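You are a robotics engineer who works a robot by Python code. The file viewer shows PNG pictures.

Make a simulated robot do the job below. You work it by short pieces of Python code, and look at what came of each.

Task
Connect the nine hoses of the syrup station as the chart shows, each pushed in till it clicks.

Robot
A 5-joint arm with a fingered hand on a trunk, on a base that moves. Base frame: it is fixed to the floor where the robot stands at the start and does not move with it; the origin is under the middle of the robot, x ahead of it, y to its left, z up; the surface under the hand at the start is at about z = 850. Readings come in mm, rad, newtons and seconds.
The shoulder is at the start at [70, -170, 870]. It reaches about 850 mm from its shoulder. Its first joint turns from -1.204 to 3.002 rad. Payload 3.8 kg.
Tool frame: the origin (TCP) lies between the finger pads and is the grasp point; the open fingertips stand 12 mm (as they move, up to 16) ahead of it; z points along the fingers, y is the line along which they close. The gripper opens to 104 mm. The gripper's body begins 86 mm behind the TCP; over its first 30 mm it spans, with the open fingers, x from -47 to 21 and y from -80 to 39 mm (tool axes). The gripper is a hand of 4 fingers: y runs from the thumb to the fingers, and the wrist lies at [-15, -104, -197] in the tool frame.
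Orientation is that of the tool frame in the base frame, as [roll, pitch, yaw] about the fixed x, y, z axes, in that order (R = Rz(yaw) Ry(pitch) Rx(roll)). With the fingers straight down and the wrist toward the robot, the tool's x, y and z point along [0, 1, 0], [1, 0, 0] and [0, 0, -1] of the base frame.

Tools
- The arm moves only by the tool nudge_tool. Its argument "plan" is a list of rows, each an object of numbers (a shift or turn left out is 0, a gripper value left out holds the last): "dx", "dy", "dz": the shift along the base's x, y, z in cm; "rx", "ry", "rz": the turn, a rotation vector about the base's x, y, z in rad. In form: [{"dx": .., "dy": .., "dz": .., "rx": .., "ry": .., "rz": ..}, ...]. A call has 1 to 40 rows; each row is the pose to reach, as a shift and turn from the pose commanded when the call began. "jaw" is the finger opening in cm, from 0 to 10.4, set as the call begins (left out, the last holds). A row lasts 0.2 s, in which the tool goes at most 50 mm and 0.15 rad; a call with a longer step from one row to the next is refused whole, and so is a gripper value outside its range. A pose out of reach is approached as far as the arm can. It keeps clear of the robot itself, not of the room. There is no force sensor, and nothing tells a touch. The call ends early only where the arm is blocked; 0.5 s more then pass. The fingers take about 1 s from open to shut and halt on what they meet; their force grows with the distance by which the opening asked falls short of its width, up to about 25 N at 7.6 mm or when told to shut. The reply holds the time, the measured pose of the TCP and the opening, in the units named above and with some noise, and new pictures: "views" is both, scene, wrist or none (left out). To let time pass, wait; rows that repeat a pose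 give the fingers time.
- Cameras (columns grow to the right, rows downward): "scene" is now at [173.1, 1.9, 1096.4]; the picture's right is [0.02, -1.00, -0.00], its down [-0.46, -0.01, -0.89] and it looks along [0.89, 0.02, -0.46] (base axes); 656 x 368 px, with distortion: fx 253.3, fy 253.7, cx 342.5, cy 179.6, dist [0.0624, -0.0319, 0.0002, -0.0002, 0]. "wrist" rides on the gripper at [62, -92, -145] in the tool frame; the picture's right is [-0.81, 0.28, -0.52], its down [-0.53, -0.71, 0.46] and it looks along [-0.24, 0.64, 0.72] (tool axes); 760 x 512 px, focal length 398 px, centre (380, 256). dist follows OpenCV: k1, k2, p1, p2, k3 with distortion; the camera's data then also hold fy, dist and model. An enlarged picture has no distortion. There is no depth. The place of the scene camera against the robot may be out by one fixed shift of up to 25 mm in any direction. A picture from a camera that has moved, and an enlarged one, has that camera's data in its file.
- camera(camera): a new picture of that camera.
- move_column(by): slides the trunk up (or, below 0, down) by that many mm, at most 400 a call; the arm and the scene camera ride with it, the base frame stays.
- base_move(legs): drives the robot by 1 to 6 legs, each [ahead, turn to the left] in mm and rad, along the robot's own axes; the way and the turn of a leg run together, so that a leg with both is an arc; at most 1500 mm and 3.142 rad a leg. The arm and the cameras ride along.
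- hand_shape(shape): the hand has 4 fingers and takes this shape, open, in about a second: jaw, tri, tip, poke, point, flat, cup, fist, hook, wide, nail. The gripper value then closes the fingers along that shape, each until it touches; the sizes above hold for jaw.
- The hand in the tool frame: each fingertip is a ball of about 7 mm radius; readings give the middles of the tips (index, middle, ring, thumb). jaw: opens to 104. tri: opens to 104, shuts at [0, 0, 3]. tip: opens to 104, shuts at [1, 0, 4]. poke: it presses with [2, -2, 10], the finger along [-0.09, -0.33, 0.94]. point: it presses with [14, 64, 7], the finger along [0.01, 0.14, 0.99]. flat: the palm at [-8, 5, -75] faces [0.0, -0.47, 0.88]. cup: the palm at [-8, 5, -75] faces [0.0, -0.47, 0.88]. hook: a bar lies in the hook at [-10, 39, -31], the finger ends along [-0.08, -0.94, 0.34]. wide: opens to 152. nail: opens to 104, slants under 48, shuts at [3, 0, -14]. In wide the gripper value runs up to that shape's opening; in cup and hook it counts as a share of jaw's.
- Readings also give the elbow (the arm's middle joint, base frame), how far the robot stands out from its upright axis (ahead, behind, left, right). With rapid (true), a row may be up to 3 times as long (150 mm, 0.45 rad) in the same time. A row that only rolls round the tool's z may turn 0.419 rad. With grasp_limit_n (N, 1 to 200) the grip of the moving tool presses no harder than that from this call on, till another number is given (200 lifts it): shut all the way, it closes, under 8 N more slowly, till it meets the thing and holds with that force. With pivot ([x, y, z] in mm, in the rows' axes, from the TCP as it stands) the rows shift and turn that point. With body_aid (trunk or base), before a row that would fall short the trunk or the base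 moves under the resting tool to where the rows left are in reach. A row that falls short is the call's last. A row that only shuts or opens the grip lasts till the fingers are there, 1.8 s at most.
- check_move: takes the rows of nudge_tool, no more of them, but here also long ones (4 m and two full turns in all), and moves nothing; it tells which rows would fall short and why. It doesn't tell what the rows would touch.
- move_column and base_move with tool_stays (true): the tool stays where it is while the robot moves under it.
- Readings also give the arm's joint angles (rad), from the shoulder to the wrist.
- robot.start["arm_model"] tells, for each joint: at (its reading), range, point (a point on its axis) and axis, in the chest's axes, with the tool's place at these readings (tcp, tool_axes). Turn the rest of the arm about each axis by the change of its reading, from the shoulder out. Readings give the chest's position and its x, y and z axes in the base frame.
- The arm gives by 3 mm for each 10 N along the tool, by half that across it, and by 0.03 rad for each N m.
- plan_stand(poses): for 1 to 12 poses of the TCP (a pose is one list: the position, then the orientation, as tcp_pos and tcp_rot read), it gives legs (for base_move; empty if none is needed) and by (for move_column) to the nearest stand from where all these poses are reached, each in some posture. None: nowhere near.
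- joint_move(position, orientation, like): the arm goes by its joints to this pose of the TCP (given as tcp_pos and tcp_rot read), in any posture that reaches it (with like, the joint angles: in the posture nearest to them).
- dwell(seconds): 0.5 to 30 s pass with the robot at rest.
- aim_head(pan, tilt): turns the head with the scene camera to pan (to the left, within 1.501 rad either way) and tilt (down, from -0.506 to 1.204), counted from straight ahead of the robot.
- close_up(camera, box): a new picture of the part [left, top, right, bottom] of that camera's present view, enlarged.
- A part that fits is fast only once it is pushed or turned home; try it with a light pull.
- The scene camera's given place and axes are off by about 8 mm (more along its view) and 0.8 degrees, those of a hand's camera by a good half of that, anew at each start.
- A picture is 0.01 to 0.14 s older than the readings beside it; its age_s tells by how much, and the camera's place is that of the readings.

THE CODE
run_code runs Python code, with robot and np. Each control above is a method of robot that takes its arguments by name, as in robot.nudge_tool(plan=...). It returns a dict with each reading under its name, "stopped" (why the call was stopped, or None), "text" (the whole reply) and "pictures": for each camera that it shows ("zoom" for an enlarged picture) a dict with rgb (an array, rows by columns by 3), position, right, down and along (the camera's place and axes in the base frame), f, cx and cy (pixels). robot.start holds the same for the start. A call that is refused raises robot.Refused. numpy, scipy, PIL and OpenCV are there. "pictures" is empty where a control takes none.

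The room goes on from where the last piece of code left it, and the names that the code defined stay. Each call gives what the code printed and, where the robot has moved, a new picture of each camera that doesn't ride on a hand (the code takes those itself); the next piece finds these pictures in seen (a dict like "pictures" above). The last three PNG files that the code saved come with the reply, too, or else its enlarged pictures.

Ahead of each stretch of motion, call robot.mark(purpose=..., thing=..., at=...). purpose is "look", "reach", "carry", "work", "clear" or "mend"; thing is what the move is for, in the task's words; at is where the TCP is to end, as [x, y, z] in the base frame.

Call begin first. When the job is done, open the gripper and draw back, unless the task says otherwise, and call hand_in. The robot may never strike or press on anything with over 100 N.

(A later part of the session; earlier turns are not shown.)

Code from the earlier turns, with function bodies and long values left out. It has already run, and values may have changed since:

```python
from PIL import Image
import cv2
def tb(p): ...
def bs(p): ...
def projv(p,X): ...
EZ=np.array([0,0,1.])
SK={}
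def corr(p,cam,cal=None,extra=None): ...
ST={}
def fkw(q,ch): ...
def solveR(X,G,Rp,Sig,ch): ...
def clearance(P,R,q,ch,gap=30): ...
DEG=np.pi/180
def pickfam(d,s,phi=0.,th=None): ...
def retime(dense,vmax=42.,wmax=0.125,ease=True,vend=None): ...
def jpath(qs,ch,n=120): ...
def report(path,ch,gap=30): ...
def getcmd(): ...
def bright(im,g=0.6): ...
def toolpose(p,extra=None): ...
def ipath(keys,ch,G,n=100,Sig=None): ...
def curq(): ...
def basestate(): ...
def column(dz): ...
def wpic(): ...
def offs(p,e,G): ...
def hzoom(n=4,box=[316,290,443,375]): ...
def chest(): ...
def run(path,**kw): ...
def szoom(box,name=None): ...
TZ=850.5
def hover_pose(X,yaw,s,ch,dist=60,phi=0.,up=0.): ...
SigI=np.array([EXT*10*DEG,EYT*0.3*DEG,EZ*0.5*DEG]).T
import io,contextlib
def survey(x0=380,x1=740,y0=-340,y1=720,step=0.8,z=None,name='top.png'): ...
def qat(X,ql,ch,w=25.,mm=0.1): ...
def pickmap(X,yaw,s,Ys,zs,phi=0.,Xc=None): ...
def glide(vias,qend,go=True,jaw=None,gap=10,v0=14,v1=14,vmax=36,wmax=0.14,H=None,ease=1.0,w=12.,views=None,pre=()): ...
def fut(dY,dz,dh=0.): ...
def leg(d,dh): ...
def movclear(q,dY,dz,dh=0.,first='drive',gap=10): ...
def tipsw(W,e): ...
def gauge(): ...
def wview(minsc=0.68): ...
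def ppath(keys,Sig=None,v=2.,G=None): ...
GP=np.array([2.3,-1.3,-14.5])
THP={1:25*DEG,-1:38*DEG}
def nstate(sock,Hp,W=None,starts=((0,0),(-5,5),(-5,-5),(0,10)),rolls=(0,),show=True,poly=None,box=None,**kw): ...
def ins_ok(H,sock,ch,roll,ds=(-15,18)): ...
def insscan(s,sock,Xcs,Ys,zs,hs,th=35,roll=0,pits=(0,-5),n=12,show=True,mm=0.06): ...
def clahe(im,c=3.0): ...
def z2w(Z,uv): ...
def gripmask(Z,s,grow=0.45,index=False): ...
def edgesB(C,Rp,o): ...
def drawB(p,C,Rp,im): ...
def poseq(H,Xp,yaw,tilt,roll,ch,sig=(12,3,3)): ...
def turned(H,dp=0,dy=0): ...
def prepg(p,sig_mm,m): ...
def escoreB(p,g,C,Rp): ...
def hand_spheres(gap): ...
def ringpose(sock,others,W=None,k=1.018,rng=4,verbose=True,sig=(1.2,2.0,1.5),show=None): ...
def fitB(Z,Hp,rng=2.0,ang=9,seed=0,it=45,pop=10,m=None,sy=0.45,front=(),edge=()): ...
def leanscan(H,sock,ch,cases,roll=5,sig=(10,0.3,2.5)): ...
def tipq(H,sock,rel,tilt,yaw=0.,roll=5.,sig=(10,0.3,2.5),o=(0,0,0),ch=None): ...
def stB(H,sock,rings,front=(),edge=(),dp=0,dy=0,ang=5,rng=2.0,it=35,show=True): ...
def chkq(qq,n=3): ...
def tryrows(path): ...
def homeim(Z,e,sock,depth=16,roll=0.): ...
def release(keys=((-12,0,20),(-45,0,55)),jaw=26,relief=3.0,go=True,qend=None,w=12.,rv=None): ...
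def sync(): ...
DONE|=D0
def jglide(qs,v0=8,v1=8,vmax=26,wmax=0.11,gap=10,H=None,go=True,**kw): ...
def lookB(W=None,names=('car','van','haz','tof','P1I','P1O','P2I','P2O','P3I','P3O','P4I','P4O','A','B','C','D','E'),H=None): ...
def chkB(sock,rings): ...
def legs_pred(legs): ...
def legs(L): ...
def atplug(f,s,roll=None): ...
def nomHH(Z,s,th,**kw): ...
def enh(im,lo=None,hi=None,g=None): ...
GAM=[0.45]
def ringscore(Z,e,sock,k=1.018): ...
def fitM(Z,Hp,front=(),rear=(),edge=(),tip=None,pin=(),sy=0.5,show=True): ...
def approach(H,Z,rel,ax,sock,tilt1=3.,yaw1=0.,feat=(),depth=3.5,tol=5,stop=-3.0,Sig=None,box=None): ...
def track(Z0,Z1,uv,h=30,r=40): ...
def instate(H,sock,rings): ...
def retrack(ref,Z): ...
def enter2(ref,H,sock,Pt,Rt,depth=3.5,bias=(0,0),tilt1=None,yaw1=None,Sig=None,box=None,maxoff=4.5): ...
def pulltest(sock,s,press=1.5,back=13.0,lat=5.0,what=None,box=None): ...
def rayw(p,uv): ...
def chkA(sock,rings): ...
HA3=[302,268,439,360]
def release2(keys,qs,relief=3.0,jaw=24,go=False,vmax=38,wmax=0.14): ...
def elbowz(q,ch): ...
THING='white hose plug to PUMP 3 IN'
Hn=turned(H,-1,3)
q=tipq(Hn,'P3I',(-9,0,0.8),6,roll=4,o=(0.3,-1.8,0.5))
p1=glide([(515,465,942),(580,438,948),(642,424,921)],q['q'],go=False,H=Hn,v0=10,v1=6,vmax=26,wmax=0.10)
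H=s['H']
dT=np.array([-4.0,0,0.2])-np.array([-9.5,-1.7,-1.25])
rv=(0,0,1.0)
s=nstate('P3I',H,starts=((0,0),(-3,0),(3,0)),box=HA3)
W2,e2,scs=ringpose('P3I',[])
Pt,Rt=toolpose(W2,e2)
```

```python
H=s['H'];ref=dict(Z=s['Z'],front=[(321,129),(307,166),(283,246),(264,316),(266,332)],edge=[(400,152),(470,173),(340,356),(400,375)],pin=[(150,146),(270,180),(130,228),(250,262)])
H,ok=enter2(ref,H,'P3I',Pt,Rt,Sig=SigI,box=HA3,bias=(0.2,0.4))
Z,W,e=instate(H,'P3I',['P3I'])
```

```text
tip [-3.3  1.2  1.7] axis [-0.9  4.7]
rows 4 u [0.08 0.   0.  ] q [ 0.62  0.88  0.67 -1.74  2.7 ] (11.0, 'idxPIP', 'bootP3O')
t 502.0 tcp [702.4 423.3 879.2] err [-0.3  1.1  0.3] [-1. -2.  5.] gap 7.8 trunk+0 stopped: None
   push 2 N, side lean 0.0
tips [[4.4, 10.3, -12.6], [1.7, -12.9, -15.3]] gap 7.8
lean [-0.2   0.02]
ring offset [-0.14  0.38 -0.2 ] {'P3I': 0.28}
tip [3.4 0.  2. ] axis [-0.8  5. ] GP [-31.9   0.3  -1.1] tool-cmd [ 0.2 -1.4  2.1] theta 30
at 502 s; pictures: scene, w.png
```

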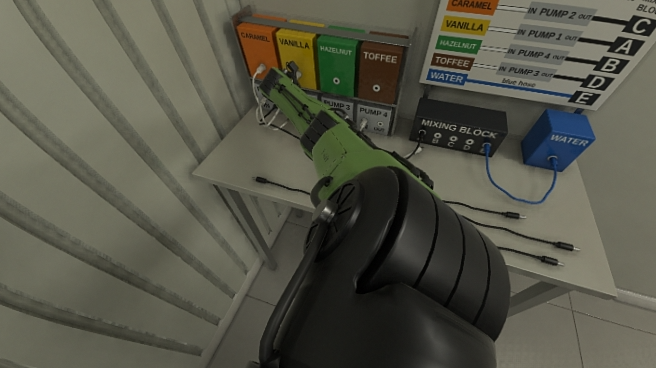

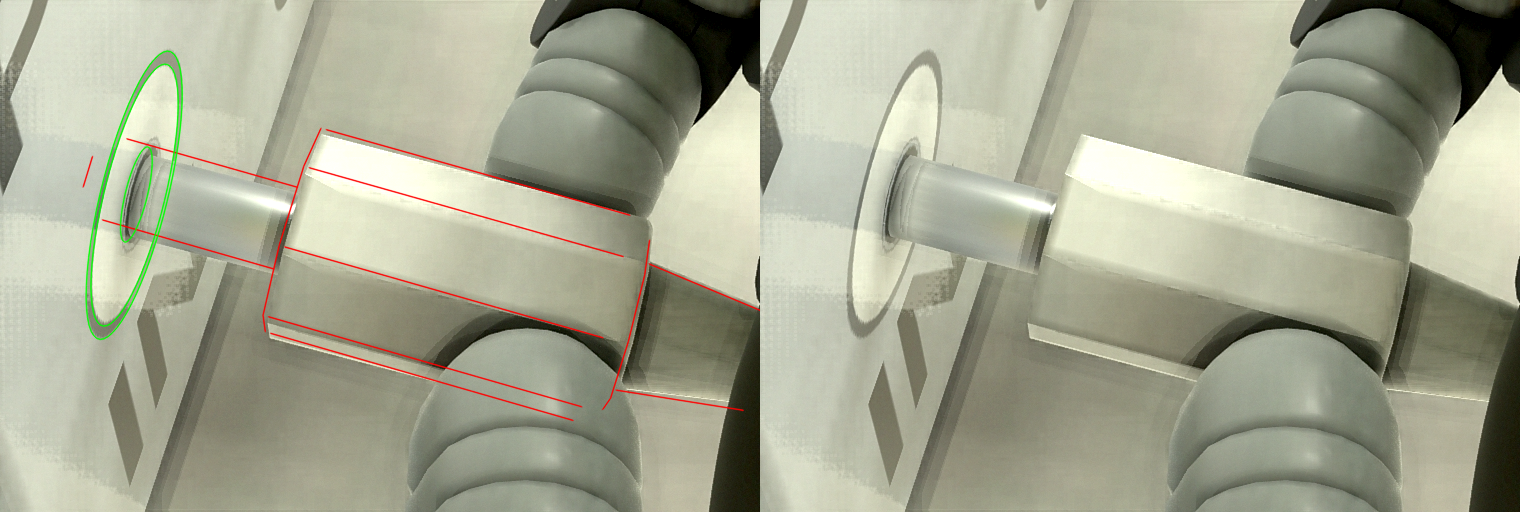

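```python
pp=ppath([((1.5,-0.2,1.0),(0,0,0),2.5),((10,-0.9,1.6),(0,-0.5,0),3),((20.5,-2.3,2.0),(0,-1,0),2.5)],Sig=SigI)
run(pp);gauge()
W,e=chkA('P3I',['P3I'])
```

```text
rows 9 u [ 0.27 -0.    0.01] q [ 0.66  0.9   0.58 -1.65  2.69] (4.3, 'thDist', 'rack')
t 504.2 tcp [716.1 423.8 881.9] err [-7.3  3.2  0.9] [-6.  3.  3.] gap 8.0 trunk+0 stopped: None
   push 20 N, side lean 0.2
tips [[3.3, 10.9, -12.5], [1.2, -13.2, -16.2]] gap 8.0
ring offset [-0.17  2.2  -1.57] {'P3I': 0.09}
GP [-17.9  -0.3   0.1] tool-cmd [-6.4  0.2  1.2]
at 504 s; pictures: scene, w.png
```

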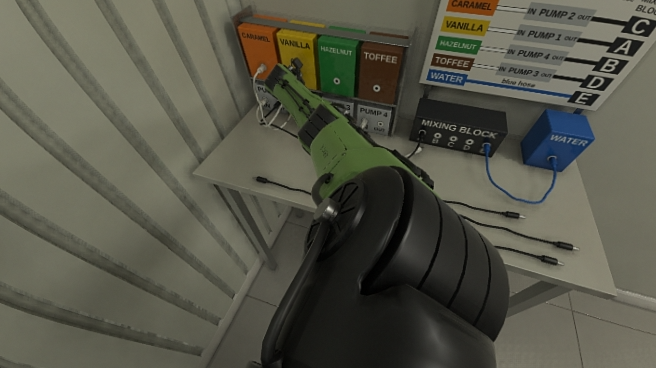

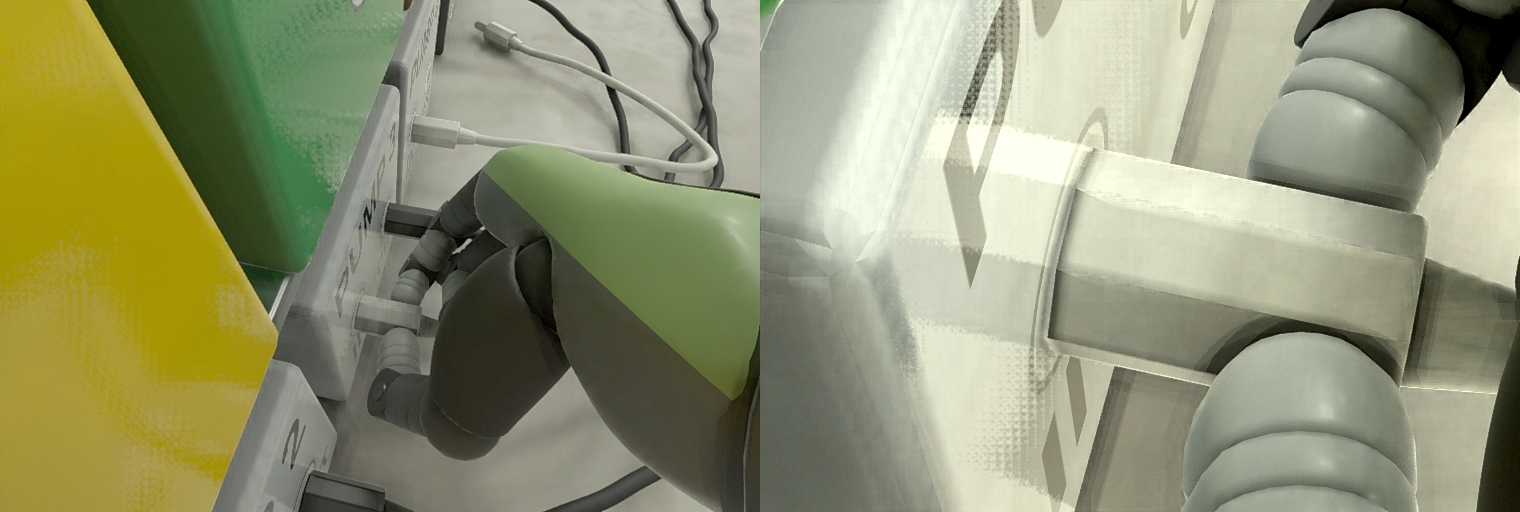

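```python
pulltest('P3I',1,press=0,back=12.5,lat=1.8)
W=wpic();Image.fromarray(bright(W['rgb'])).save('w.png')
Zc=hzoom(2,[440,0,760,216]);Image.fromarray(enh(Zc['rgb'])).save('c.png')
```

```text
rows 4 u [-0.19 -0.   -0.  ] q [ 0.62  0.89  0.66 -1.72  2.71] (6.4, 'idxPIP', 'plugP3O')
t 505.3 tcp [713.1 422.1 880.7] err [ 2.1  0.1 -0.3] [7. 2. 2.] gap 7.2 trunk+0 stopped: None
   push -9 N, side lean 0.4
tips [[3.3, 10.1, -13.6], [2.6, -13.8, -15.1]] gap 7.2
at 505 s; pictures: scene, z.png, w.png, c.png
```

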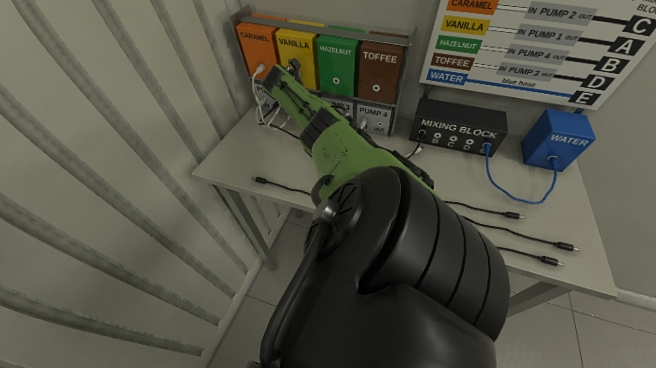

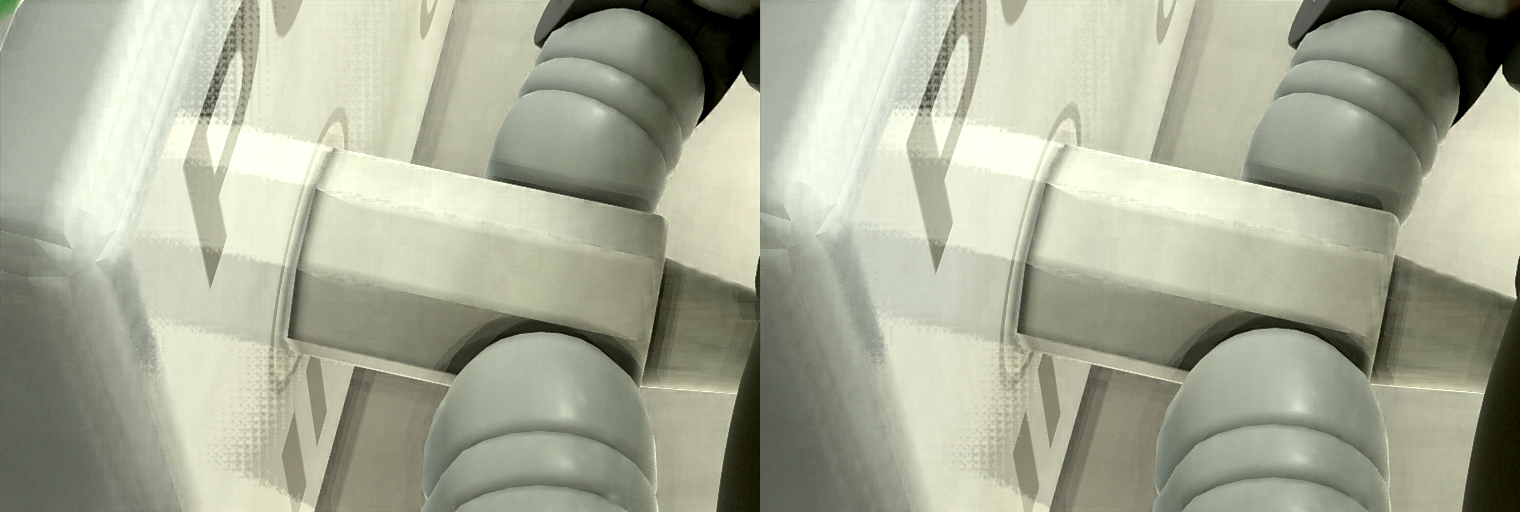

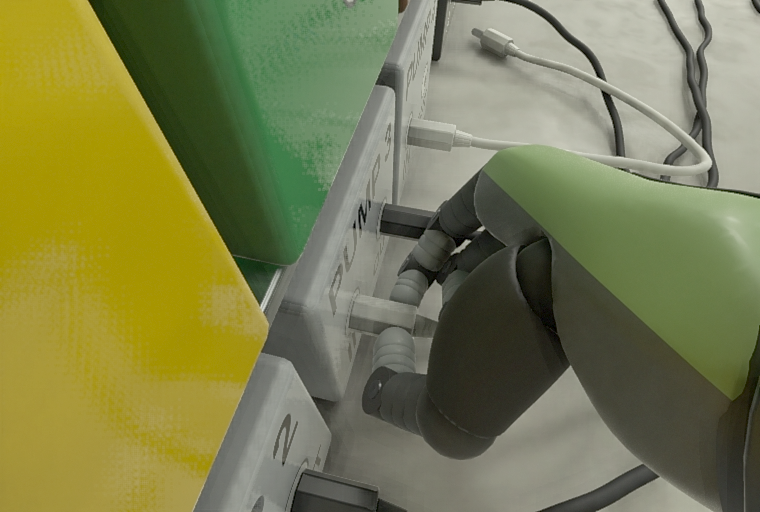

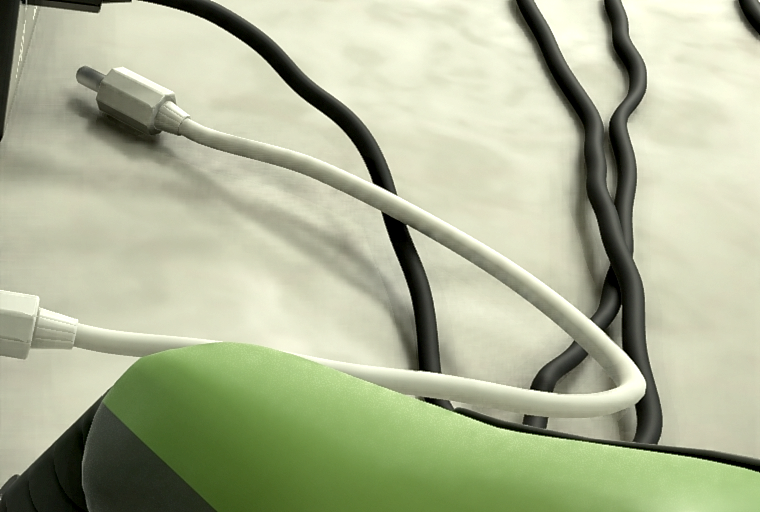

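```python
DONE.add('P3I');Hw3=H
W1=wpic();W1,e1,_=ringpose(None,['P3I'],W=W1);V1=corr(W1,'wrist',extra=e1)
Zc1=hzoom(2,[440,0,760,216]);V1z=corr(Zc1,'wrist',extra=e1)
T1=survey()
S=robot.camera(camera='scene')['pictures']['scene']
Zs=szoom([380,115,470,185]);Image.fromarray(enh(Zs['rgb'])).save('c.png')
print(tb(V1['position']),tb(T1[0]['position']))
```

```text
ring offset [-1.28  0.73 -1.61] {'P3I': 0.1}
survey rings 7 [-0.4 -2.  -0.6  2.3 -0.7 -0.8] pixel->table: X=740-0.8*v, Y=720-0.8*u
[ 700.585  489.746 1049.142] [  79.985  166.237 1418.141]
at 505 s; pictures: top.png, c.png
```

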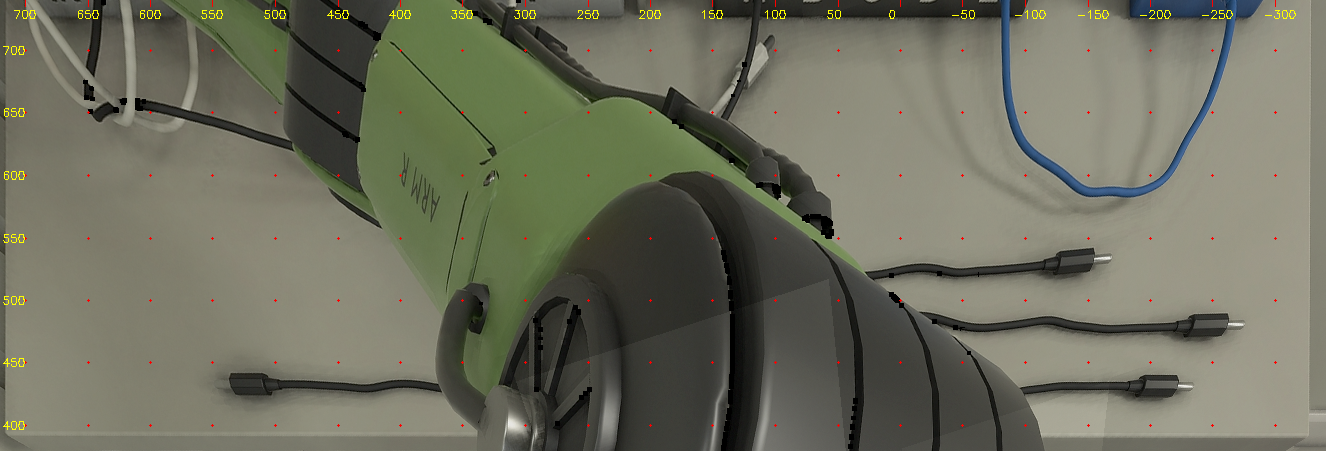

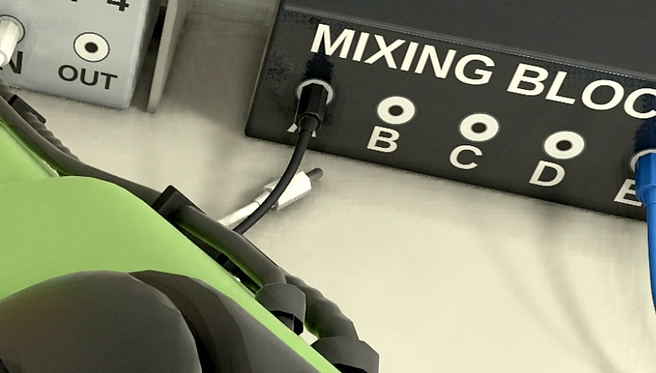

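```python
def tri(*rays):
    A=np.zeros((3,3));b=np.zeros(3)
    for o,d in rays:
        M=np.eye(3)-np.outer(d,d);A+=M;b+=M@o
    X=np.linalg.solve(A,b);return tb(X).round(1),round(max(np.linalg.norm(np.cross(X-o,d)) for o,d in rays),1)
def rays(T,u,v):
    o=T[0]['position'];d=bs([740-0.8*v,720-0.8*u,TZ+6])-o;return o,d/np.linalg.norm(d)
print('centre',tri(rayw(V1z,(135,98)),rays(T1,756,63)))
print('tip',tri(rayw(V1z,(84,76)),rays(T1,771,38)))
print('boot end',tri(rayw(V1z,(186,127)),rays(T1,735,88)))
for uv in [(200,10),(260,40),(310,92),(360,130),(385,190),(405,250),(425,310),(430,370)]:
    o,d=rayw(V1z,uv);print('k1',uv,[tb(o+d*(z-o[2])/d[2]).round(0).tolist() for z in (854,870,885)])
for uv in [(250,150),(320,170),(390,205),(480,255),(560,315),(620,365),(635,395),(560,405),(450,390),(300,365),(150,343)]:
    o,d=rayw(V1z,uv);print('w4',uv,[tb(o+d*(z-o[2])/d[2]).round(0).tolist() for z in (870,890,910,930)])
```

```text
centre (array([684.6, 115.9, 860.1]), np.float64(0.8))
tip (array([705. , 103.8, 859.8]), np.float64(0.6))
boot end (array([664.8, 132.5, 860.3]), np.float64(0.6))
k1 (200, 10) [[662.0, 26.0, 854.0], [665.0, 64.0, 870.0], [668.0, 100.0, 885.0]]
k1 (260, 40) [[637.0, 47.0, 854.0], [642.0, 83.0, 870.0], [647.0, 118.0, 885.0]]
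k1 (310, 92) [[617.0, 85.0, 854.0], [624.0, 118.0, 870.0], [630.0, 149.0, 885.0]]
k1 (360, 130) [[600.0, 109.0, 854.0], [608.0, 140.0, 870.0], [616.0, 169.0, 885.0]]
k1 (385, 190) [[593.0, 147.0, 854.0], [602.0, 175.0, 870.0], [610.0, 201.0, 885.0]]
k1 (405, 250) [[589.0, 181.0, 854.0], [598.0, 206.0, 870.0], [607.0, 230.0, 885.0]]
k1 (425, 310) [[585.0, 211.0, 854.0], [594.0, 234.0, 870.0], [603.0, 256.0, 885.0]]
k1 (430, 370) [[586.0, 240.0, 854.0], [595.0, 260.0, 870.0], [604.0, 280.0, 885.0]]
w4 (250, 150) [[645.0, 161.0, 870.0], [651.0, 198.0, 890.0], [657.0, 235.0, 910.0], [663.0, 271.0, 930.0]]
w4 (320, 170) [[622.0, 168.0, 870.0], [631.0, 204.0, 890.0], [640.0, 240.0, 910.0], [648.0, 276.0, 930.0]]
w4 (390, 205) [[601.0, 183.0, 870.0], [612.0, 217.0, 890.0], [623.0, 252.0, 910.0], [634.0, 286.0, 930.0]]
w4 (480, 255) [[576.0, 204.0, 870.0], [590.0, 236.0, 890.0], [604.0, 267.0, 910.0], [618.0, 299.0, 930.0]]
w4 (560, 315) [[557.0, 228.0, 870.0], [573.0, 257.0, 890.0], [589.0, 286.0, 910.0], [605.0, 315.0, 930.0]]
w4 (620, 365) [[544.0, 246.0, 870.0], [562.0, 273.0, 890.0], [579.0, 301.0, 910.0], [597.0, 328.0, 930.0]]
w4 (635, 395) [[543.0, 258.0, 870.0], [560.0, 284.0, 890.0], [578.0, 310.0, 910.0], [596.0, 335.0, 930.0]]
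w4 (560, 405) [[563.0, 267.0, 870.0], [578.0, 291.0, 890.0], [594.0, 316.0, 910.0], [609.0, 341.0, 930.0]]
w4 (450, 390) [[591.0, 267.0, 870.0], [603.0, 292.0, 890.0], [615.0, 317.0, 910.0], [628.0, 342.0, 930.0]]
w4 (300, 365) [[630.0, 267.0, 870.0], [638.0, 292.0, 890.0], [646.0, 316.0, 910.0], [654.0, 341.0, 930.0]]
w4 (150, 343) [[671.0, 267.0, 870.0], [674.0, 292.0, 890.0], [677.0, 317.0, 910.0], [681.0, 342.0, 930.0]]
at 505 s; pictures: none, as the robot has not moved
```

```python
THP[-1]=35*DEG
print(basestate(),chest()[0][2])
for X,yw in (([655,158],-40),([672,195],-30),([672,195],-60)):
    print(X,yw);pickmap(X,yw*DEG,-1,range(-180,181,40),range(1250,1481,40),phi=2.3*DEG)
o=insscan(-1,'haz',[-18],range(40,161,20),range(1380,1481,20),[0],th=35,roll=0,n=8)
print(np.array(ST['tips']).round(0))
```

```text
(np.float64(-16.776242181395943), np.float64(80.32963462055055), np.float64(-0.0016349639558690399)) 1250.8
[655, 158] -40
      -180 -140 -100  -60  -20   20   60  100  140  180
 1250    .    .    .    .    .    .    .    .    .    .
 1290  3.4  7.6    .    .    .    .    .    .    .    .
 1330  0.0  0.7  1.3    .    .    .    .    .    .    .
 1370  1.7  0.8  0.7  1.6  6.3    .    .    .    .    .
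 1410  7.1  5.6  5.7  8.0    .    .    .    .    .    .
 1450    .    .    .    .    .    .    .    .    .    .
[672, 195] -30
      -180 -140 -100  -60  -20   20   60  100  140  180
 1250    .    .    .    .    .    .    .    .    .    .
 1290  4.0  6.3    .    .    .    .    .    .    .    .
 1330  0.4  1.0  0.8    .    .    .    .    .    .    .
 1370  0.3  0.1  0.2  1.4  7.5    .    .    .    .    .
 1410  2.6  2.0  2.3  4.2  9.6    .    .    .    .    .
 1450    .    .  5.4  7.2    .    .    .    .    .    .
[672, 195] -60
      -180 -140 -100  -60  -20   20   60  100  140  180
 1250  0.1  3.1    .    .    .    .    .    .    .    .
 1290  2.1  0.1  4.4    .    .    .    .    .    .    .
 1330  7.9  1.4  0.1  3.3  9.8    .    .    .    .    .
 1370    .  7.7  2.0  0.0  0.8  2.9  4.8  4.6    .    .
 1410    .    .    .  4.7  1.8  0.5  0.2  0.5  2.2    .
 1450    .    .    .    .    .  8.9  8.1  9.4    .    .
0.0 h 0 X -18 Y 100 z 1460 [(0, 1.1, 0.35, (-0.6, 'ringPIP', 'rack')), (4, 1.02, 0.34, (-3.9, 'ringPIP', 'rack'))]
0.0 h 0 X -18 Y 120 z 1480 [(0, 1.05, 0.39, (-0.6, 'ringPIP', 'rack')), (4, 0.97, 0.38, (-3.9, 'ringPIP', 'rack'))]
0.0 h 0 X -18 Y 80 z 1440 [(1, 1.13, 0.29, (-0.6, 'ringPIP', 'rack')), (5, 1.06, 0.27, (-3.9, 'ringPIP', 'rack'))]
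0.1 h 0 X -18 Y 100 z 1480 [(4, 1.0, 0.49, (-0.6, 'ringPIP', 'rack')), (9, 0.91, 0.49, (-3.9, 'ringPIP', 'rack'))]
0.1 h 0 X -18 Y 140 z 1480 [(-4, 1.09, 0.28, (-0.6, 'ringPIP', 'rack')), (0, 1.01, 0.27, (-3.9, 'ringPIP', 'rack'))]
0.2 h 0 X -18 Y 120 z 1460 [(-4, 1.14, 0.19, (-0.6, 'ringPIP', 'rack')), (-1, 1.07, 0.17, (-3.9, 'ringPIP', 'rack'))]
0.2 h 0 X -18 Y 80 z 1460 [(5, 1.05, 0.47, (-0.6, 'ringPIP', 'rack')), (9, 0.97, 0.47, (-3.9, 'ringPIP', 'rack'))]
0.2 h 0 X -18 Y 60 z 1440 [(6, 1.09, 0.46, (-0.6, 'ringPIP', 'rack')), (10, 1.01, 0.45, (-3.9, 'ringPIP', 'rack'))]
[[  3.  10. -14.]
 [ -8.  -2. -59.]
 [-25.  -4. -66.]
 [  3. -14. -15.]]
at 505 s; pictures: none, as the robot has not moved
```

```python
dY,dz=-145,122;chn=fut(dY,dz);ch=chest()
hv,fin=hover_pose([660,162],-42*DEG,-1,chn,dist=0,phi=2.3*DEG,up=60);print(hv['q'].round(2),fin['q'].round(2),(fin['u']*[3,1,1.5]).round(1),curq().round(2))
qw=qat([610,190,965+dz],hv['q']+[0,0,0.2,-0.2,0],chn);P,R=fkw(qw,ch);print('wait',qw.round(2),tb(P+R@GP).round(0),clearance(P,R,qw,ch,56),tb(R[:,2]).round(2),tb(R[:,1]).round(2),movclear(qw,dY,dz,first='col'))
qa=qat([682,421,932],np.array([0.4,0.9,1.02,-1.88,2.7]),ch);qb=qat([620,410,968],np.array([0.1,0.95,1.6,-1.7,2.4]),ch);print(qa.round(2),qb.round(2))
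pth=release2([(-12,0,18)],[qa,qb,qw])
```

```text
[-0.68  1.17  1.54 -1.06  1.18] [-0.52  0.99  1.32 -0.83  1.06] [ 2.1 -0.5 -0.2] [ 0.62  0.88  0.66 -1.72  2.71]
wait [-0.69  1.42  1.95 -1.85  1.09] [611. 336. 963.] (73.8, 'cam', 'table') [ 0.73 -0.57 -0.38] [0.67 0.72 0.2 ] (73.8, 'cam', 'table')
[ 0.37  0.92  1.09 -1.91  2.71] [-0.23  1.15  1.79 -1.91  2.39]
rows 22 min clear (27.3, 'midKn', 'bootP3I') min margin 0.10
   [709. 422. 895.] [ 0.63  0.89  0.65 -1.7   2.7 ] theta 31 (-5.0, 'ringKn', 'bootP3I')
   [705. 422. 899.] [ 0.62  0.89  0.67 -1.73  2.7 ] theta 31 (-0.2, 'ringKn', 'bootP3I')
   [696. 423. 915.] [ 0.59  0.89  0.77 -1.83  2.71] theta 31 (17.3, 'midKn', 'bootP3I')
   [689. 424. 926.] [ 0.49  0.91  0.93 -1.88  2.71] theta 34 (27.3, 'midKn', 'bootP3I')
   [683. 422. 931.] [ 0.37  0.92  1.09 -1.91  2.71] theta 37 (31.8, 'midKn', 'bootP3I')
   [677. 424. 940.] [ 0.26  0.95  1.25 -1.91  2.69] theta 39 (40.7, 'midKn', 'bootP3I')
   [669. 425. 950.] [ 0.16  0.98  1.38 -1.91  2.66] theta 40 (46.8, 'idxDIP', 'rack')
   [658. 426. 958.] [ 0.06  1.02  1.5  -1.91  2.61] theta 40 (54.1, 'idxDIP', 'rack')
   [646. 425. 963.] [-0.02  1.06  1.6  -1.91  2.56] theta 39 (62.9, 'idxDIP', 'rack')
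   [634. 423. 967.] [-0.1   1.09  1.69 -1.91  2.5 ] theta 38 (72.0, 'idxDIP', 'rack')
   [625. 418. 967.] [-0.18  1.13  1.76 -1.91  2.43] theta 37 (79.4, 'idxDIP', 'rack')
   [621. 409. 966.] [-0.25  1.16  1.8  -1.91  2.36] theta 37 (82.4, 'idxDIP', 'rack')
   [618. 400. 963.] [-0.31  1.19  1.83 -1.91  2.28] theta 37 (83.9, 'idxDIP', 'rack')
   [616. 391. 961.] [-0.36  1.22  1.85 -1.9   2.19] theta 36 (84.5, 'thIP', 'table')
   [614. 384. 958.] [-0.41  1.24  1.87 -1.9   2.1 ] theta 36 (80.7, 'thIP', 'table')
   [612. 377. 956.] [-0.45  1.26  1.89 -1.9   2.  ] theta 37 (77.8, 'thIP', 'table')
   [610. 370. 955.] [-0.49  1.28  1.9  -1.89  1.9 ] theta 37 (76.0, 'thIP', 'table')
   [609. 364. 953.] [-0.53  1.3   1.91 -1.89  1.8 ] theta 38 (75.2, 'thIP', 'table')
   [608. 358. 953.] [-0.56  1.32  1.92 -1.88  1.7 ] theta 39 (75.5, 'thIP', 'table')
   [608. 353. 953.] [-0.59  1.34  1.93 -1.88  1.59] theta 40 (77.1, 'thIP', 'table')
   [608. 348. 954.] [-0.62  1.36  1.94 -1.87  1.48] theta 41 (78.8, 'idxDIP', 'bootP3O')
   [608. 343. 956.] [-0.64  1.38  1.94 -1.87  1.37] theta 43 (78.3, 'idxDIP', 'bootP3O')
   [609. 340. 958.] [-0.66  1.39  1.95 -1.86  1.25] theta 44 (77.1, 'cam', 'table')
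   [611. 337. 962.] [-0.68  1.41  1.95 -1.85  1.13] theta 46 (74.4, 'cam', 'table')
   [611. 336. 963.] [-0.69  1.42  1.95 -1.85  1.09] theta 47 (73.8, 'cam', 'table')
every row is in reach
at 505 s; pictures: scene
```

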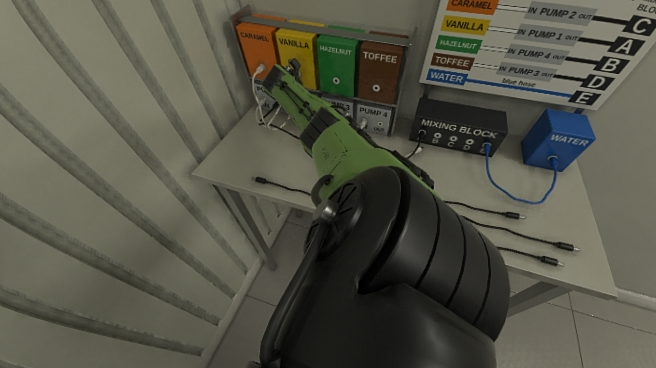

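```python
qb=qat([650,420,958],np.array([0.05,1.0,1.5,-1.85,2.55]),ch)
with contextlib.redirect_stdout(io.StringIO()) as so:pth=release2([(-12,0,18)],[qa,qb])
print(so.getvalue().split('\n')[0],movclear(qb,dY,dz,first='col',gap=24))
dn=jpath([qb,hv['q']],chn,n=9)
for p_ in dn:print(tb(p_['P']+p_['R']@GP).round(0),clearance(p_['P'],p_['R'],p_['q'],chn,48))
robot.mark(purpose='clear',thing=THING,at=[float(v) for v in pth[-1]['P']])
r=run(pth,jaw=24)
THING='white hose plug to HAZELNUT'
if r is not None:
    robot.mark(purpose='reach',thing=THING,at=[float(v) for v in hv['P']])
    column(dz);leg(dY,0);sync()
    W2,e2=wview(0.62);V2=corr(W2,'wrist',extra=e2);Image.fromarray(bright(W2['rgb'])).save('w.png');T=survey()
```

```text
rows 7 min clear (26.1, 'midKn', 'bootP3I') min margin 0.10 (59.0, 'idxDIP', 'rack')
[ 651.  275. 1080.] (52.7, 'idxDIP', 'rack')
[ 656.  270. 1057.] (41.2, 'idxDIP', 'rack')
[ 659.  263. 1034.] (32.6, 'idxDIP', 'rack')
[ 661.  253. 1012.] (27.0, 'idxDIP', 'rack')
[661. 240. 991.] (24.3, 'idxDIP', 'rack')
[661. 224. 970.] (24.6, 'idxDIP', 'rack')
[660. 207. 952.] (27.6, 'idxDIP', 'rack')
[658. 187. 934.] (33.1, 'idxDIP', 'rack')
[656. 166. 919.] (40.8, 'idxDIP', 'rack')
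t 507.9 tcp [658.6 421.7 944.5] err [-0.4  0.7 -1.1] [-0.  1.  1.] gap 24.1 trunk+0 stopped: None
   push 0 N, side lean 0.1
t 509.8 chest z 1372.4 tcp [ 658.9  420.3 1065.7] tcp-cmd (array([-0.5, -0.6, -1.1]), array([1., 0., 0.])) None
t 511.3 base [-18.016 -63.753   0.007] tcp [ 657.4  280.5 1066.3] tcp-cmd (array([-0.7,  3.2,  0.4]), array([-1., -1., -0.])) gap 24.1 None
cmd drift [0.1 0.5 0.9]
W160  haz:0.79(1.2,-1.0) tof:0.77(0.6,-1.2)
W160 rings 2 extra [-0.4 -1.7  0.1  0.2 -1.   0. ] cost 1.4
survey rings 0 [0. 0. 0. 0. 0. 0.] pixel->table: X=740-0.8*v, Y=720-0.8*u
at 511 s; pictures: scene, w.png, top.png
```

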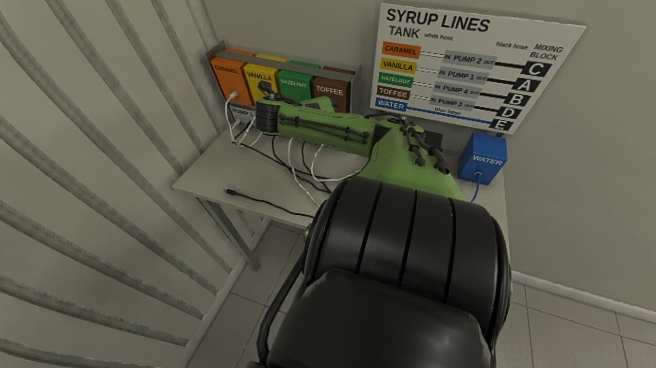

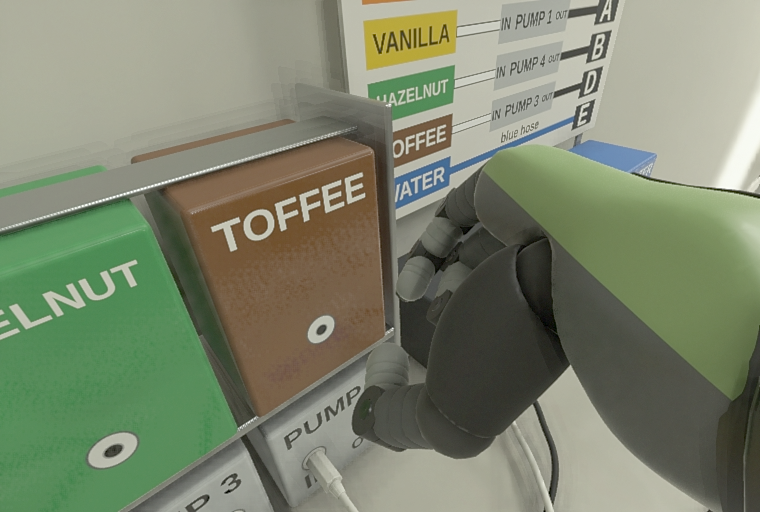

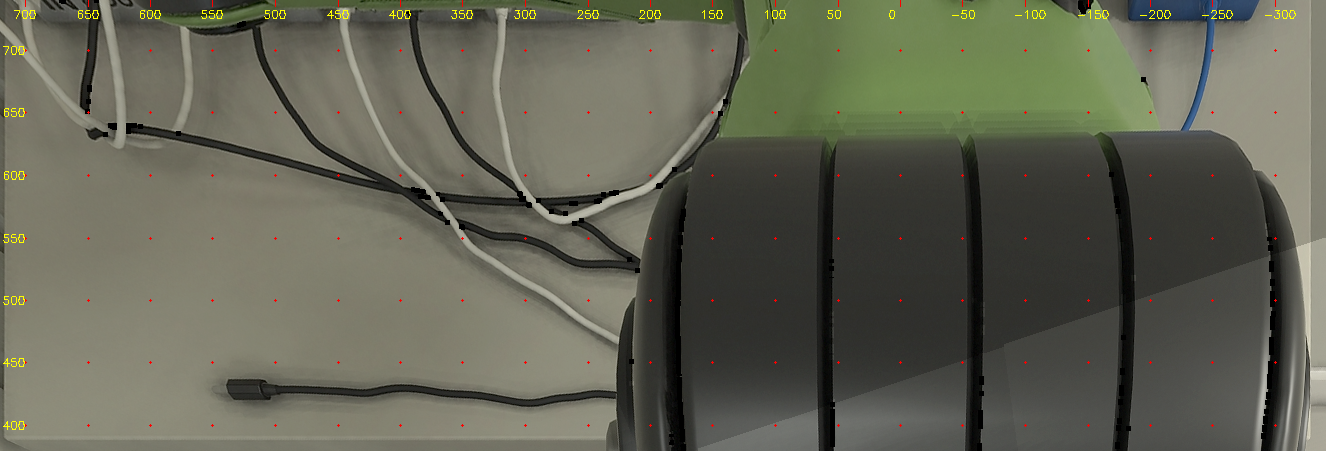

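```python
hv,fin=hover_pose([655,166],-42*DEG,-1,chest(),dist=0,phi=2.3*DEG,up=68)
jglide([hv['q']],v0=14,v1=12,vmax=34,wmax=0.14,gap=48,jaw=52)
print(np.array(ST['tips']).round(1),ST['gap'])
W,e=wview(0.62);V3=corr(W,'wrist',extra=e);print(tipsw(W,e))
Image.fromarray(bright(W['rgb'])).resize((1520,1024),Image.BICUBIC).save('w.png')
```

```text
rows 16 min clear (27.8, 'idxDIP', 'rack') min margin 0.12
t 514.9 tcp [660.1 163.9 918.4] err [-0.5  0.   0.8] [-2.  1.  0.] gap 51.1 trunk+0 stopped: None
   push -0 N, side lean -0.1
[[  0.4  32.9 -10.7]
 [ -7.7  -4.4 -46.6]
 [-24.4  -6.7 -54.8]
 [ -0.7 -34.2 -11.6]] 51.1
W162  tof:0.79(0.8,-0.6) P4O:0.80(1.0,-0.4)
W162 rings 2 extra [-0.6 -1.3 -0.6 -0.5 -0.8  0.2] cost 0.4
[array([675.918, 192.609, 927.944]), array([632.245, 141.721, 925.209])]
at 515 s; pictures: scene, w.png
```

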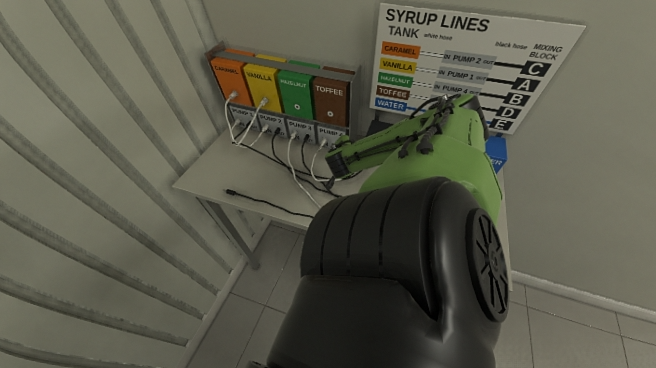

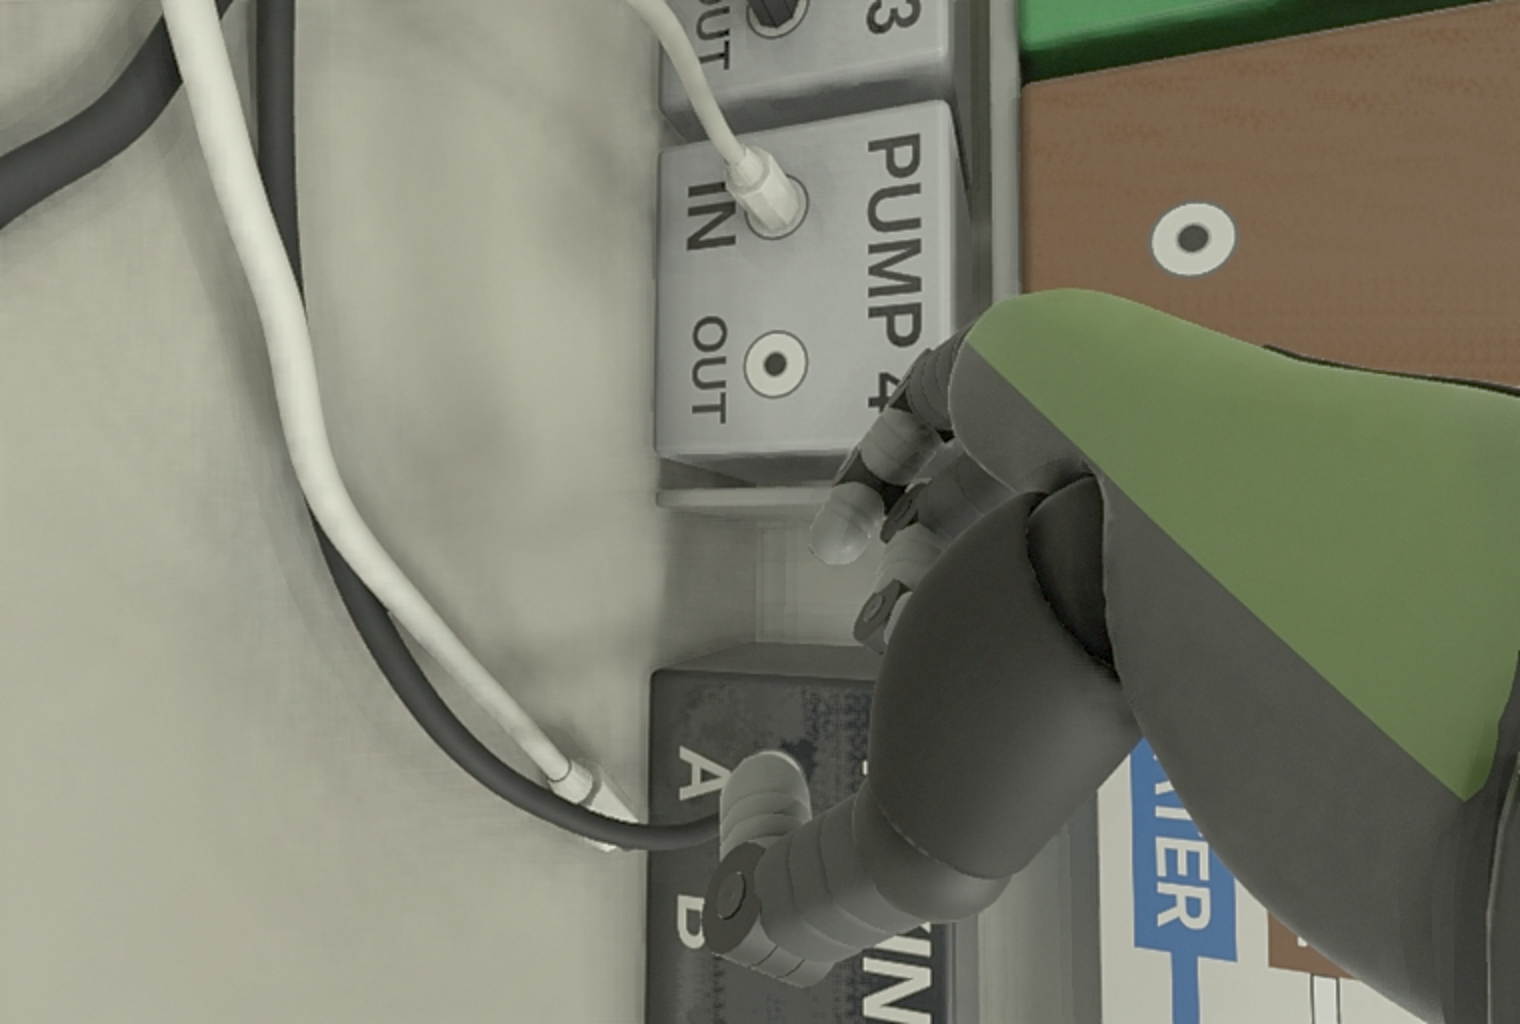

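```python
def curve3(pA,ptsA,pB,ptsB):
    ptsB=np.array(ptsB,float);t=np.linspace(0,len(ptsB)-1,300);B=np.stack([np.interp(t,np.arange(len(ptsB)),ptsB[:,i]) for i in (0,1)],1);out=[]
    for a in ptsA:
        o,d=rayw(pA,a);best=[]
        for b in B:
            o2,d2=rayw(pB,b);n=np.cross(d,d2);best.append(abs((o2-o)@n)/np.linalg.norm(n))
        i=int(np.argmin(best));out.append(tri((o,d),rayw(pB,B[i])))
    return out
k1B=[(120,-8),(160,-2),(200,10),(235,25),(260,40),(285,66),(310,92),(340,112),(360,132),(378,165),(388,200),(405,250),(425,310),(430,370)]
w4B=[(186,127),(220,142),(250,150),(285,159),(320,170),(390,205),(480,255),(560,315),(620,365),(635,392)]
k1A=np.array([(715,828),(660,838),(600,828),(540,801),(480,764),(420,705),(380,645),(345,580),(285,250),(278,100)])/2
w4A=np.array([(558,770),(520,737),(470,688),(420,635),(375,580),(335,520),(305,440),(283,320),(245,220),(215,100)])/2
K=curve3(V3,k1A,V1z,k1B);Wc=curve3(V3,w4A,V1z,w4B)
for a in K:print('k1',a)
for a in Wc:print('w4',a)
print(tb(V3['position']))
```

```text
k1 (array([685.6, 116.9, 894.6]), np.float64(0.0))
k1 (array([659.3, 122.5, 891.7]), np.float64(0.0))
k1 (array([641.9, 129.6, 886. ]), np.float64(0.1))
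k1 (array([628.7, 138.3, 880. ]), np.float64(0.0))
k1 (array([614.2, 148.7, 876.7]), np.float64(0.1))
k1 (array([604.5, 160.7, 871.4]), np.float64(0.0))
k1 (array([599.7, 171.5, 866.7]), np.float64(0.0))
k1 (array([595.5, 182.7, 862.9]), np.float64(0.1))
k1 (array([587.1, 237.8, 856.1]), np.float64(0.1))
k1 (array([586.6, 255.9, 861.9]), np.float64(6.5))
w4 (array([664.6, 133.8, 860.6]), np.float64(0.2))
w4 (array([646.7, 145.7, 862.1]), np.float64(0.0))
w4 (array([623.8, 160.5, 866.4]), np.float64(0.0))
w4 (array([608.3, 172.5, 867.5]), np.float64(0.0))
w4 (array([596.7, 182.7, 868.2]), np.float64(0.1))
w4 (array([587.3, 192.4, 869.1]), np.float64(0.1))
w4 (array([579.3, 204. , 871.4]), np.float64(0.1))
w4 (array([571.9, 219.9, 874.5]), np.float64(0.2))
w4 (array([564.9, 231.2, 875.5]), np.float64(0.1))
w4 (array([559. , 243.9, 877.3]), np.float64(0.1))
[490.044 187.049 973.605]
at 515 s; pictures: none, as the robot has not moved
```

```python
o,_=offs(W,e,GP);print(tb(o))
yw=-35*DEG;d=bs([np.cos(yw),np.sin(yw),0]);n=np.cross(EZ,d);fam=pickfam(d,-1,2.3*DEG,33*DEG);ch=chest();Pc,Rc=getcmd()
X=bs([649,144,862.0])-o
pts=[X+7*n+EZ*38,X+7*n+EZ*11.5,X+1.0*n+EZ*7,X+0.5*n]
ks=[solveR(x,GP,*fam,ch) for x in pts];print([(k['u']*[3,1,1.5]).round(1).tolist() for k in ks],ks[-1]['q'].round(2))
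path=retime(ipath([(Pc+Rc@GP,Rc),(ks[0]['X'],ks[0]['R'])],ch,GP,n=10,Sig=fam[1]),vmax=9,ease=False)
for a,b,v in zip(ks,ks[1:],(10,5,4)):
    path+=retime(ipath([(a['X'],a['R']),(b['X'],b['R'])],ch,GP,n=8,Sig=fam[1]),vmax=v,ease=False)
report(path,ch,14);print([tb(p_['P']+p_['R']@GP).round(0).tolist() for p_ in path])
robot.mark(purpose='mend',thing='white hose of PUMP 4, to draw its plug out from under the plug at A',at=[float(v) for v in path[-1]['P']])
run(path,jaw=14);gauge()
W,e=wview(0.62);print(tipsw(W,e))
Z=hzoom(1,[330,260,470,400]);Image.fromarray(np.hstack([bright(W['rgb']),cv2.resize(enh(Z['rgb']),(512,512))])).save('w.png')
```

```text
[-0.029 -0.768  0.755]
[[0.5, -0.7, -0.8], [2.5, -1.1, -1.0], [3.2, -1.5, -1.3], [3.8, -1.6, -1.3]] [-0.72  1.09  1.38 -0.68  1.23]
rows 11 min clear (7.6, 'thDist', 'table') min margin 0.26
[[651.0, 165.0, 920.0], [652.0, 160.0, 913.0], [652.0, 155.0, 906.0], [653.0, 151.0, 899.0], [653.0, 151.0, 890.0], [653.0, 151.0, 882.0], [653.0, 151.0, 873.0], [651.0, 148.0, 870.0], [650.0, 146.0, 868.0], [649.0, 145.0, 865.0], [649.0, 145.0, 861.0]]
t 517.5 tcp [656.9 140.2 850.6] err [-0.6 -0.8  0.9] [-5. -3.  2.] gap 15.1 trunk+0 stopped: None
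   push 1 N, side lean -0.1
tips [[2.8, 13.9, -13.6], [1.2, -13.7, -15.8]] gap 15.1
W163  P4O:0.83(0.8,-1.8) B:0.80(0.4,-2.0)
W163 rings 2 extra [-1.  -0.8 -0.9  0.3 -0.3  1.6] cost 1.0
[array([658.321, 155.491, 861.188]), array([642.246, 133.027, 863.662])]
at 517 s; pictures: scene, w.png
```

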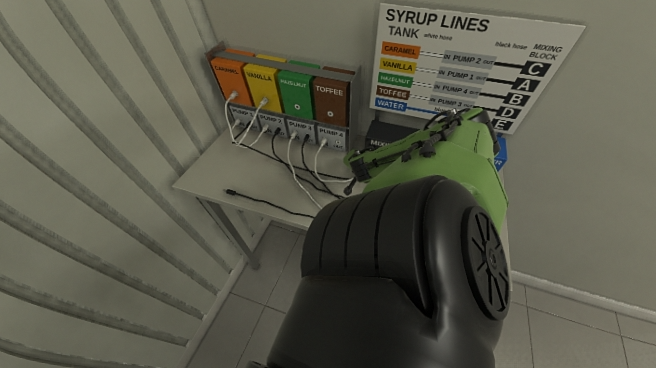

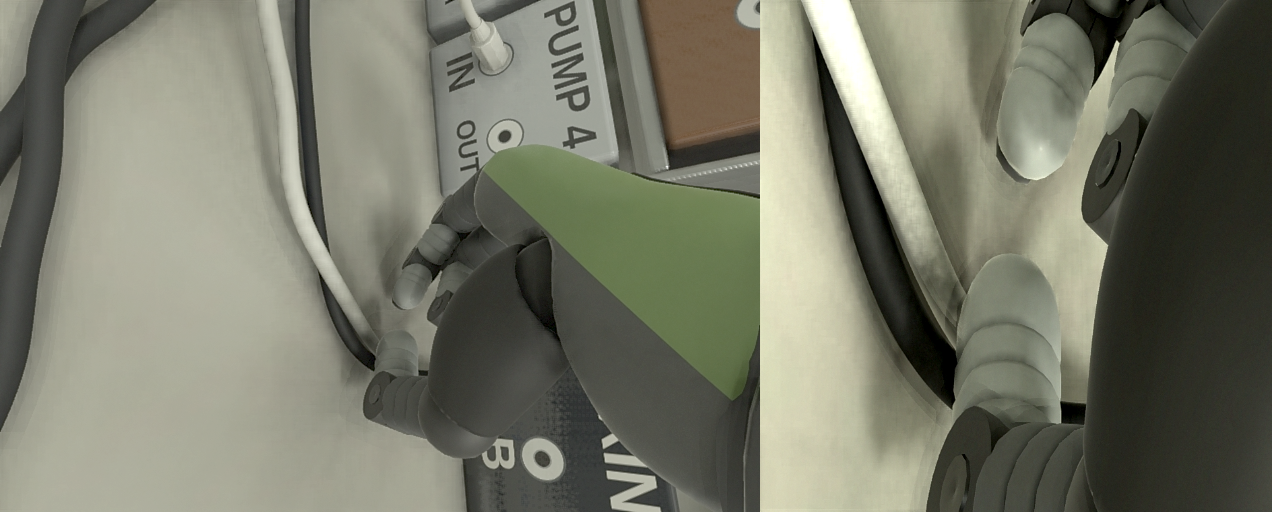

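```python
V4=corr(W,'wrist',extra=e)
for uv in [(283,140),(295,205),(315,250),(340,295),(362,330),(378,352)]:
    o,d_=rayw(V4,uv);print('w4',uv,[tb(o+d_*(z-o[2])/d_[2]).round(0).tolist() for z in (854,860,866)])
for uv in [(310,200),(328,290),(345,335),(372,365),(423,373)]:
    o,d_=rayw(V4,uv);print('k1',uv,[tb(o+d_*(z-o[2])/d_[2]).round(0).tolist() for z in (854,860,866)])
Z=hzoom(3,[335,315,462,400]);GAM[0]=0.6;Image.fromarray(enh(Z['rgb'])).save('w.png')
print(projv(V4,bs([684.6,116,858])),projv(V4,bs([665,133,858])),projv(V4,bs([649,144,858])),tb(V4['position']))
Zs=szoom([335,150,425,215]);Image.fromarray(enh(Zs['rgb'])).save('c.png')
```

```text
w4 (283, 140) [[591.0, 204.0, 854.0], [585.0, 200.0, 860.0], [579.0, 195.0, 866.0]]
w4 (295, 205) [[597.0, 183.0, 854.0], [590.0, 180.0, 860.0], [584.0, 177.0, 866.0]]
w4 (315, 250) [[606.0, 169.0, 854.0], [599.0, 167.0, 860.0], [592.0, 165.0, 866.0]]
w4 (340, 295) [[620.0, 154.0, 854.0], [612.0, 153.0, 860.0], [604.0, 152.0, 866.0]]
w4 (362, 330) [[633.0, 141.0, 854.0], [624.0, 141.0, 860.0], [615.0, 141.0, 866.0]]
w4 (378, 352) [[644.0, 131.0, 854.0], [635.0, 132.0, 860.0], [625.0, 133.0, 866.0]]
k1 (310, 200) [[604.0, 186.0, 854.0], [597.0, 183.0, 860.0], [590.0, 180.0, 866.0]]
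k1 (328, 290) [[613.0, 155.0, 854.0], [605.0, 154.0, 860.0], [598.0, 153.0, 866.0]]
k1 (345, 335) [[622.0, 139.0, 854.0], [614.0, 139.0, 860.0], [606.0, 139.0, 866.0]]
k1 (372, 365) [[639.0, 127.0, 854.0], [630.0, 128.0, 860.0], [621.0, 129.0, 866.0]]
k1 (423, 373) [[685.0, 118.0, 854.0], [672.0, 120.0, 860.0], [660.0, 121.0, 866.0]]
[430.803 377.977] [409.869 344.525] [390.678 320.133] [502.137 140.63  942.998]
at 517 s; pictures: w.png, c.png
```

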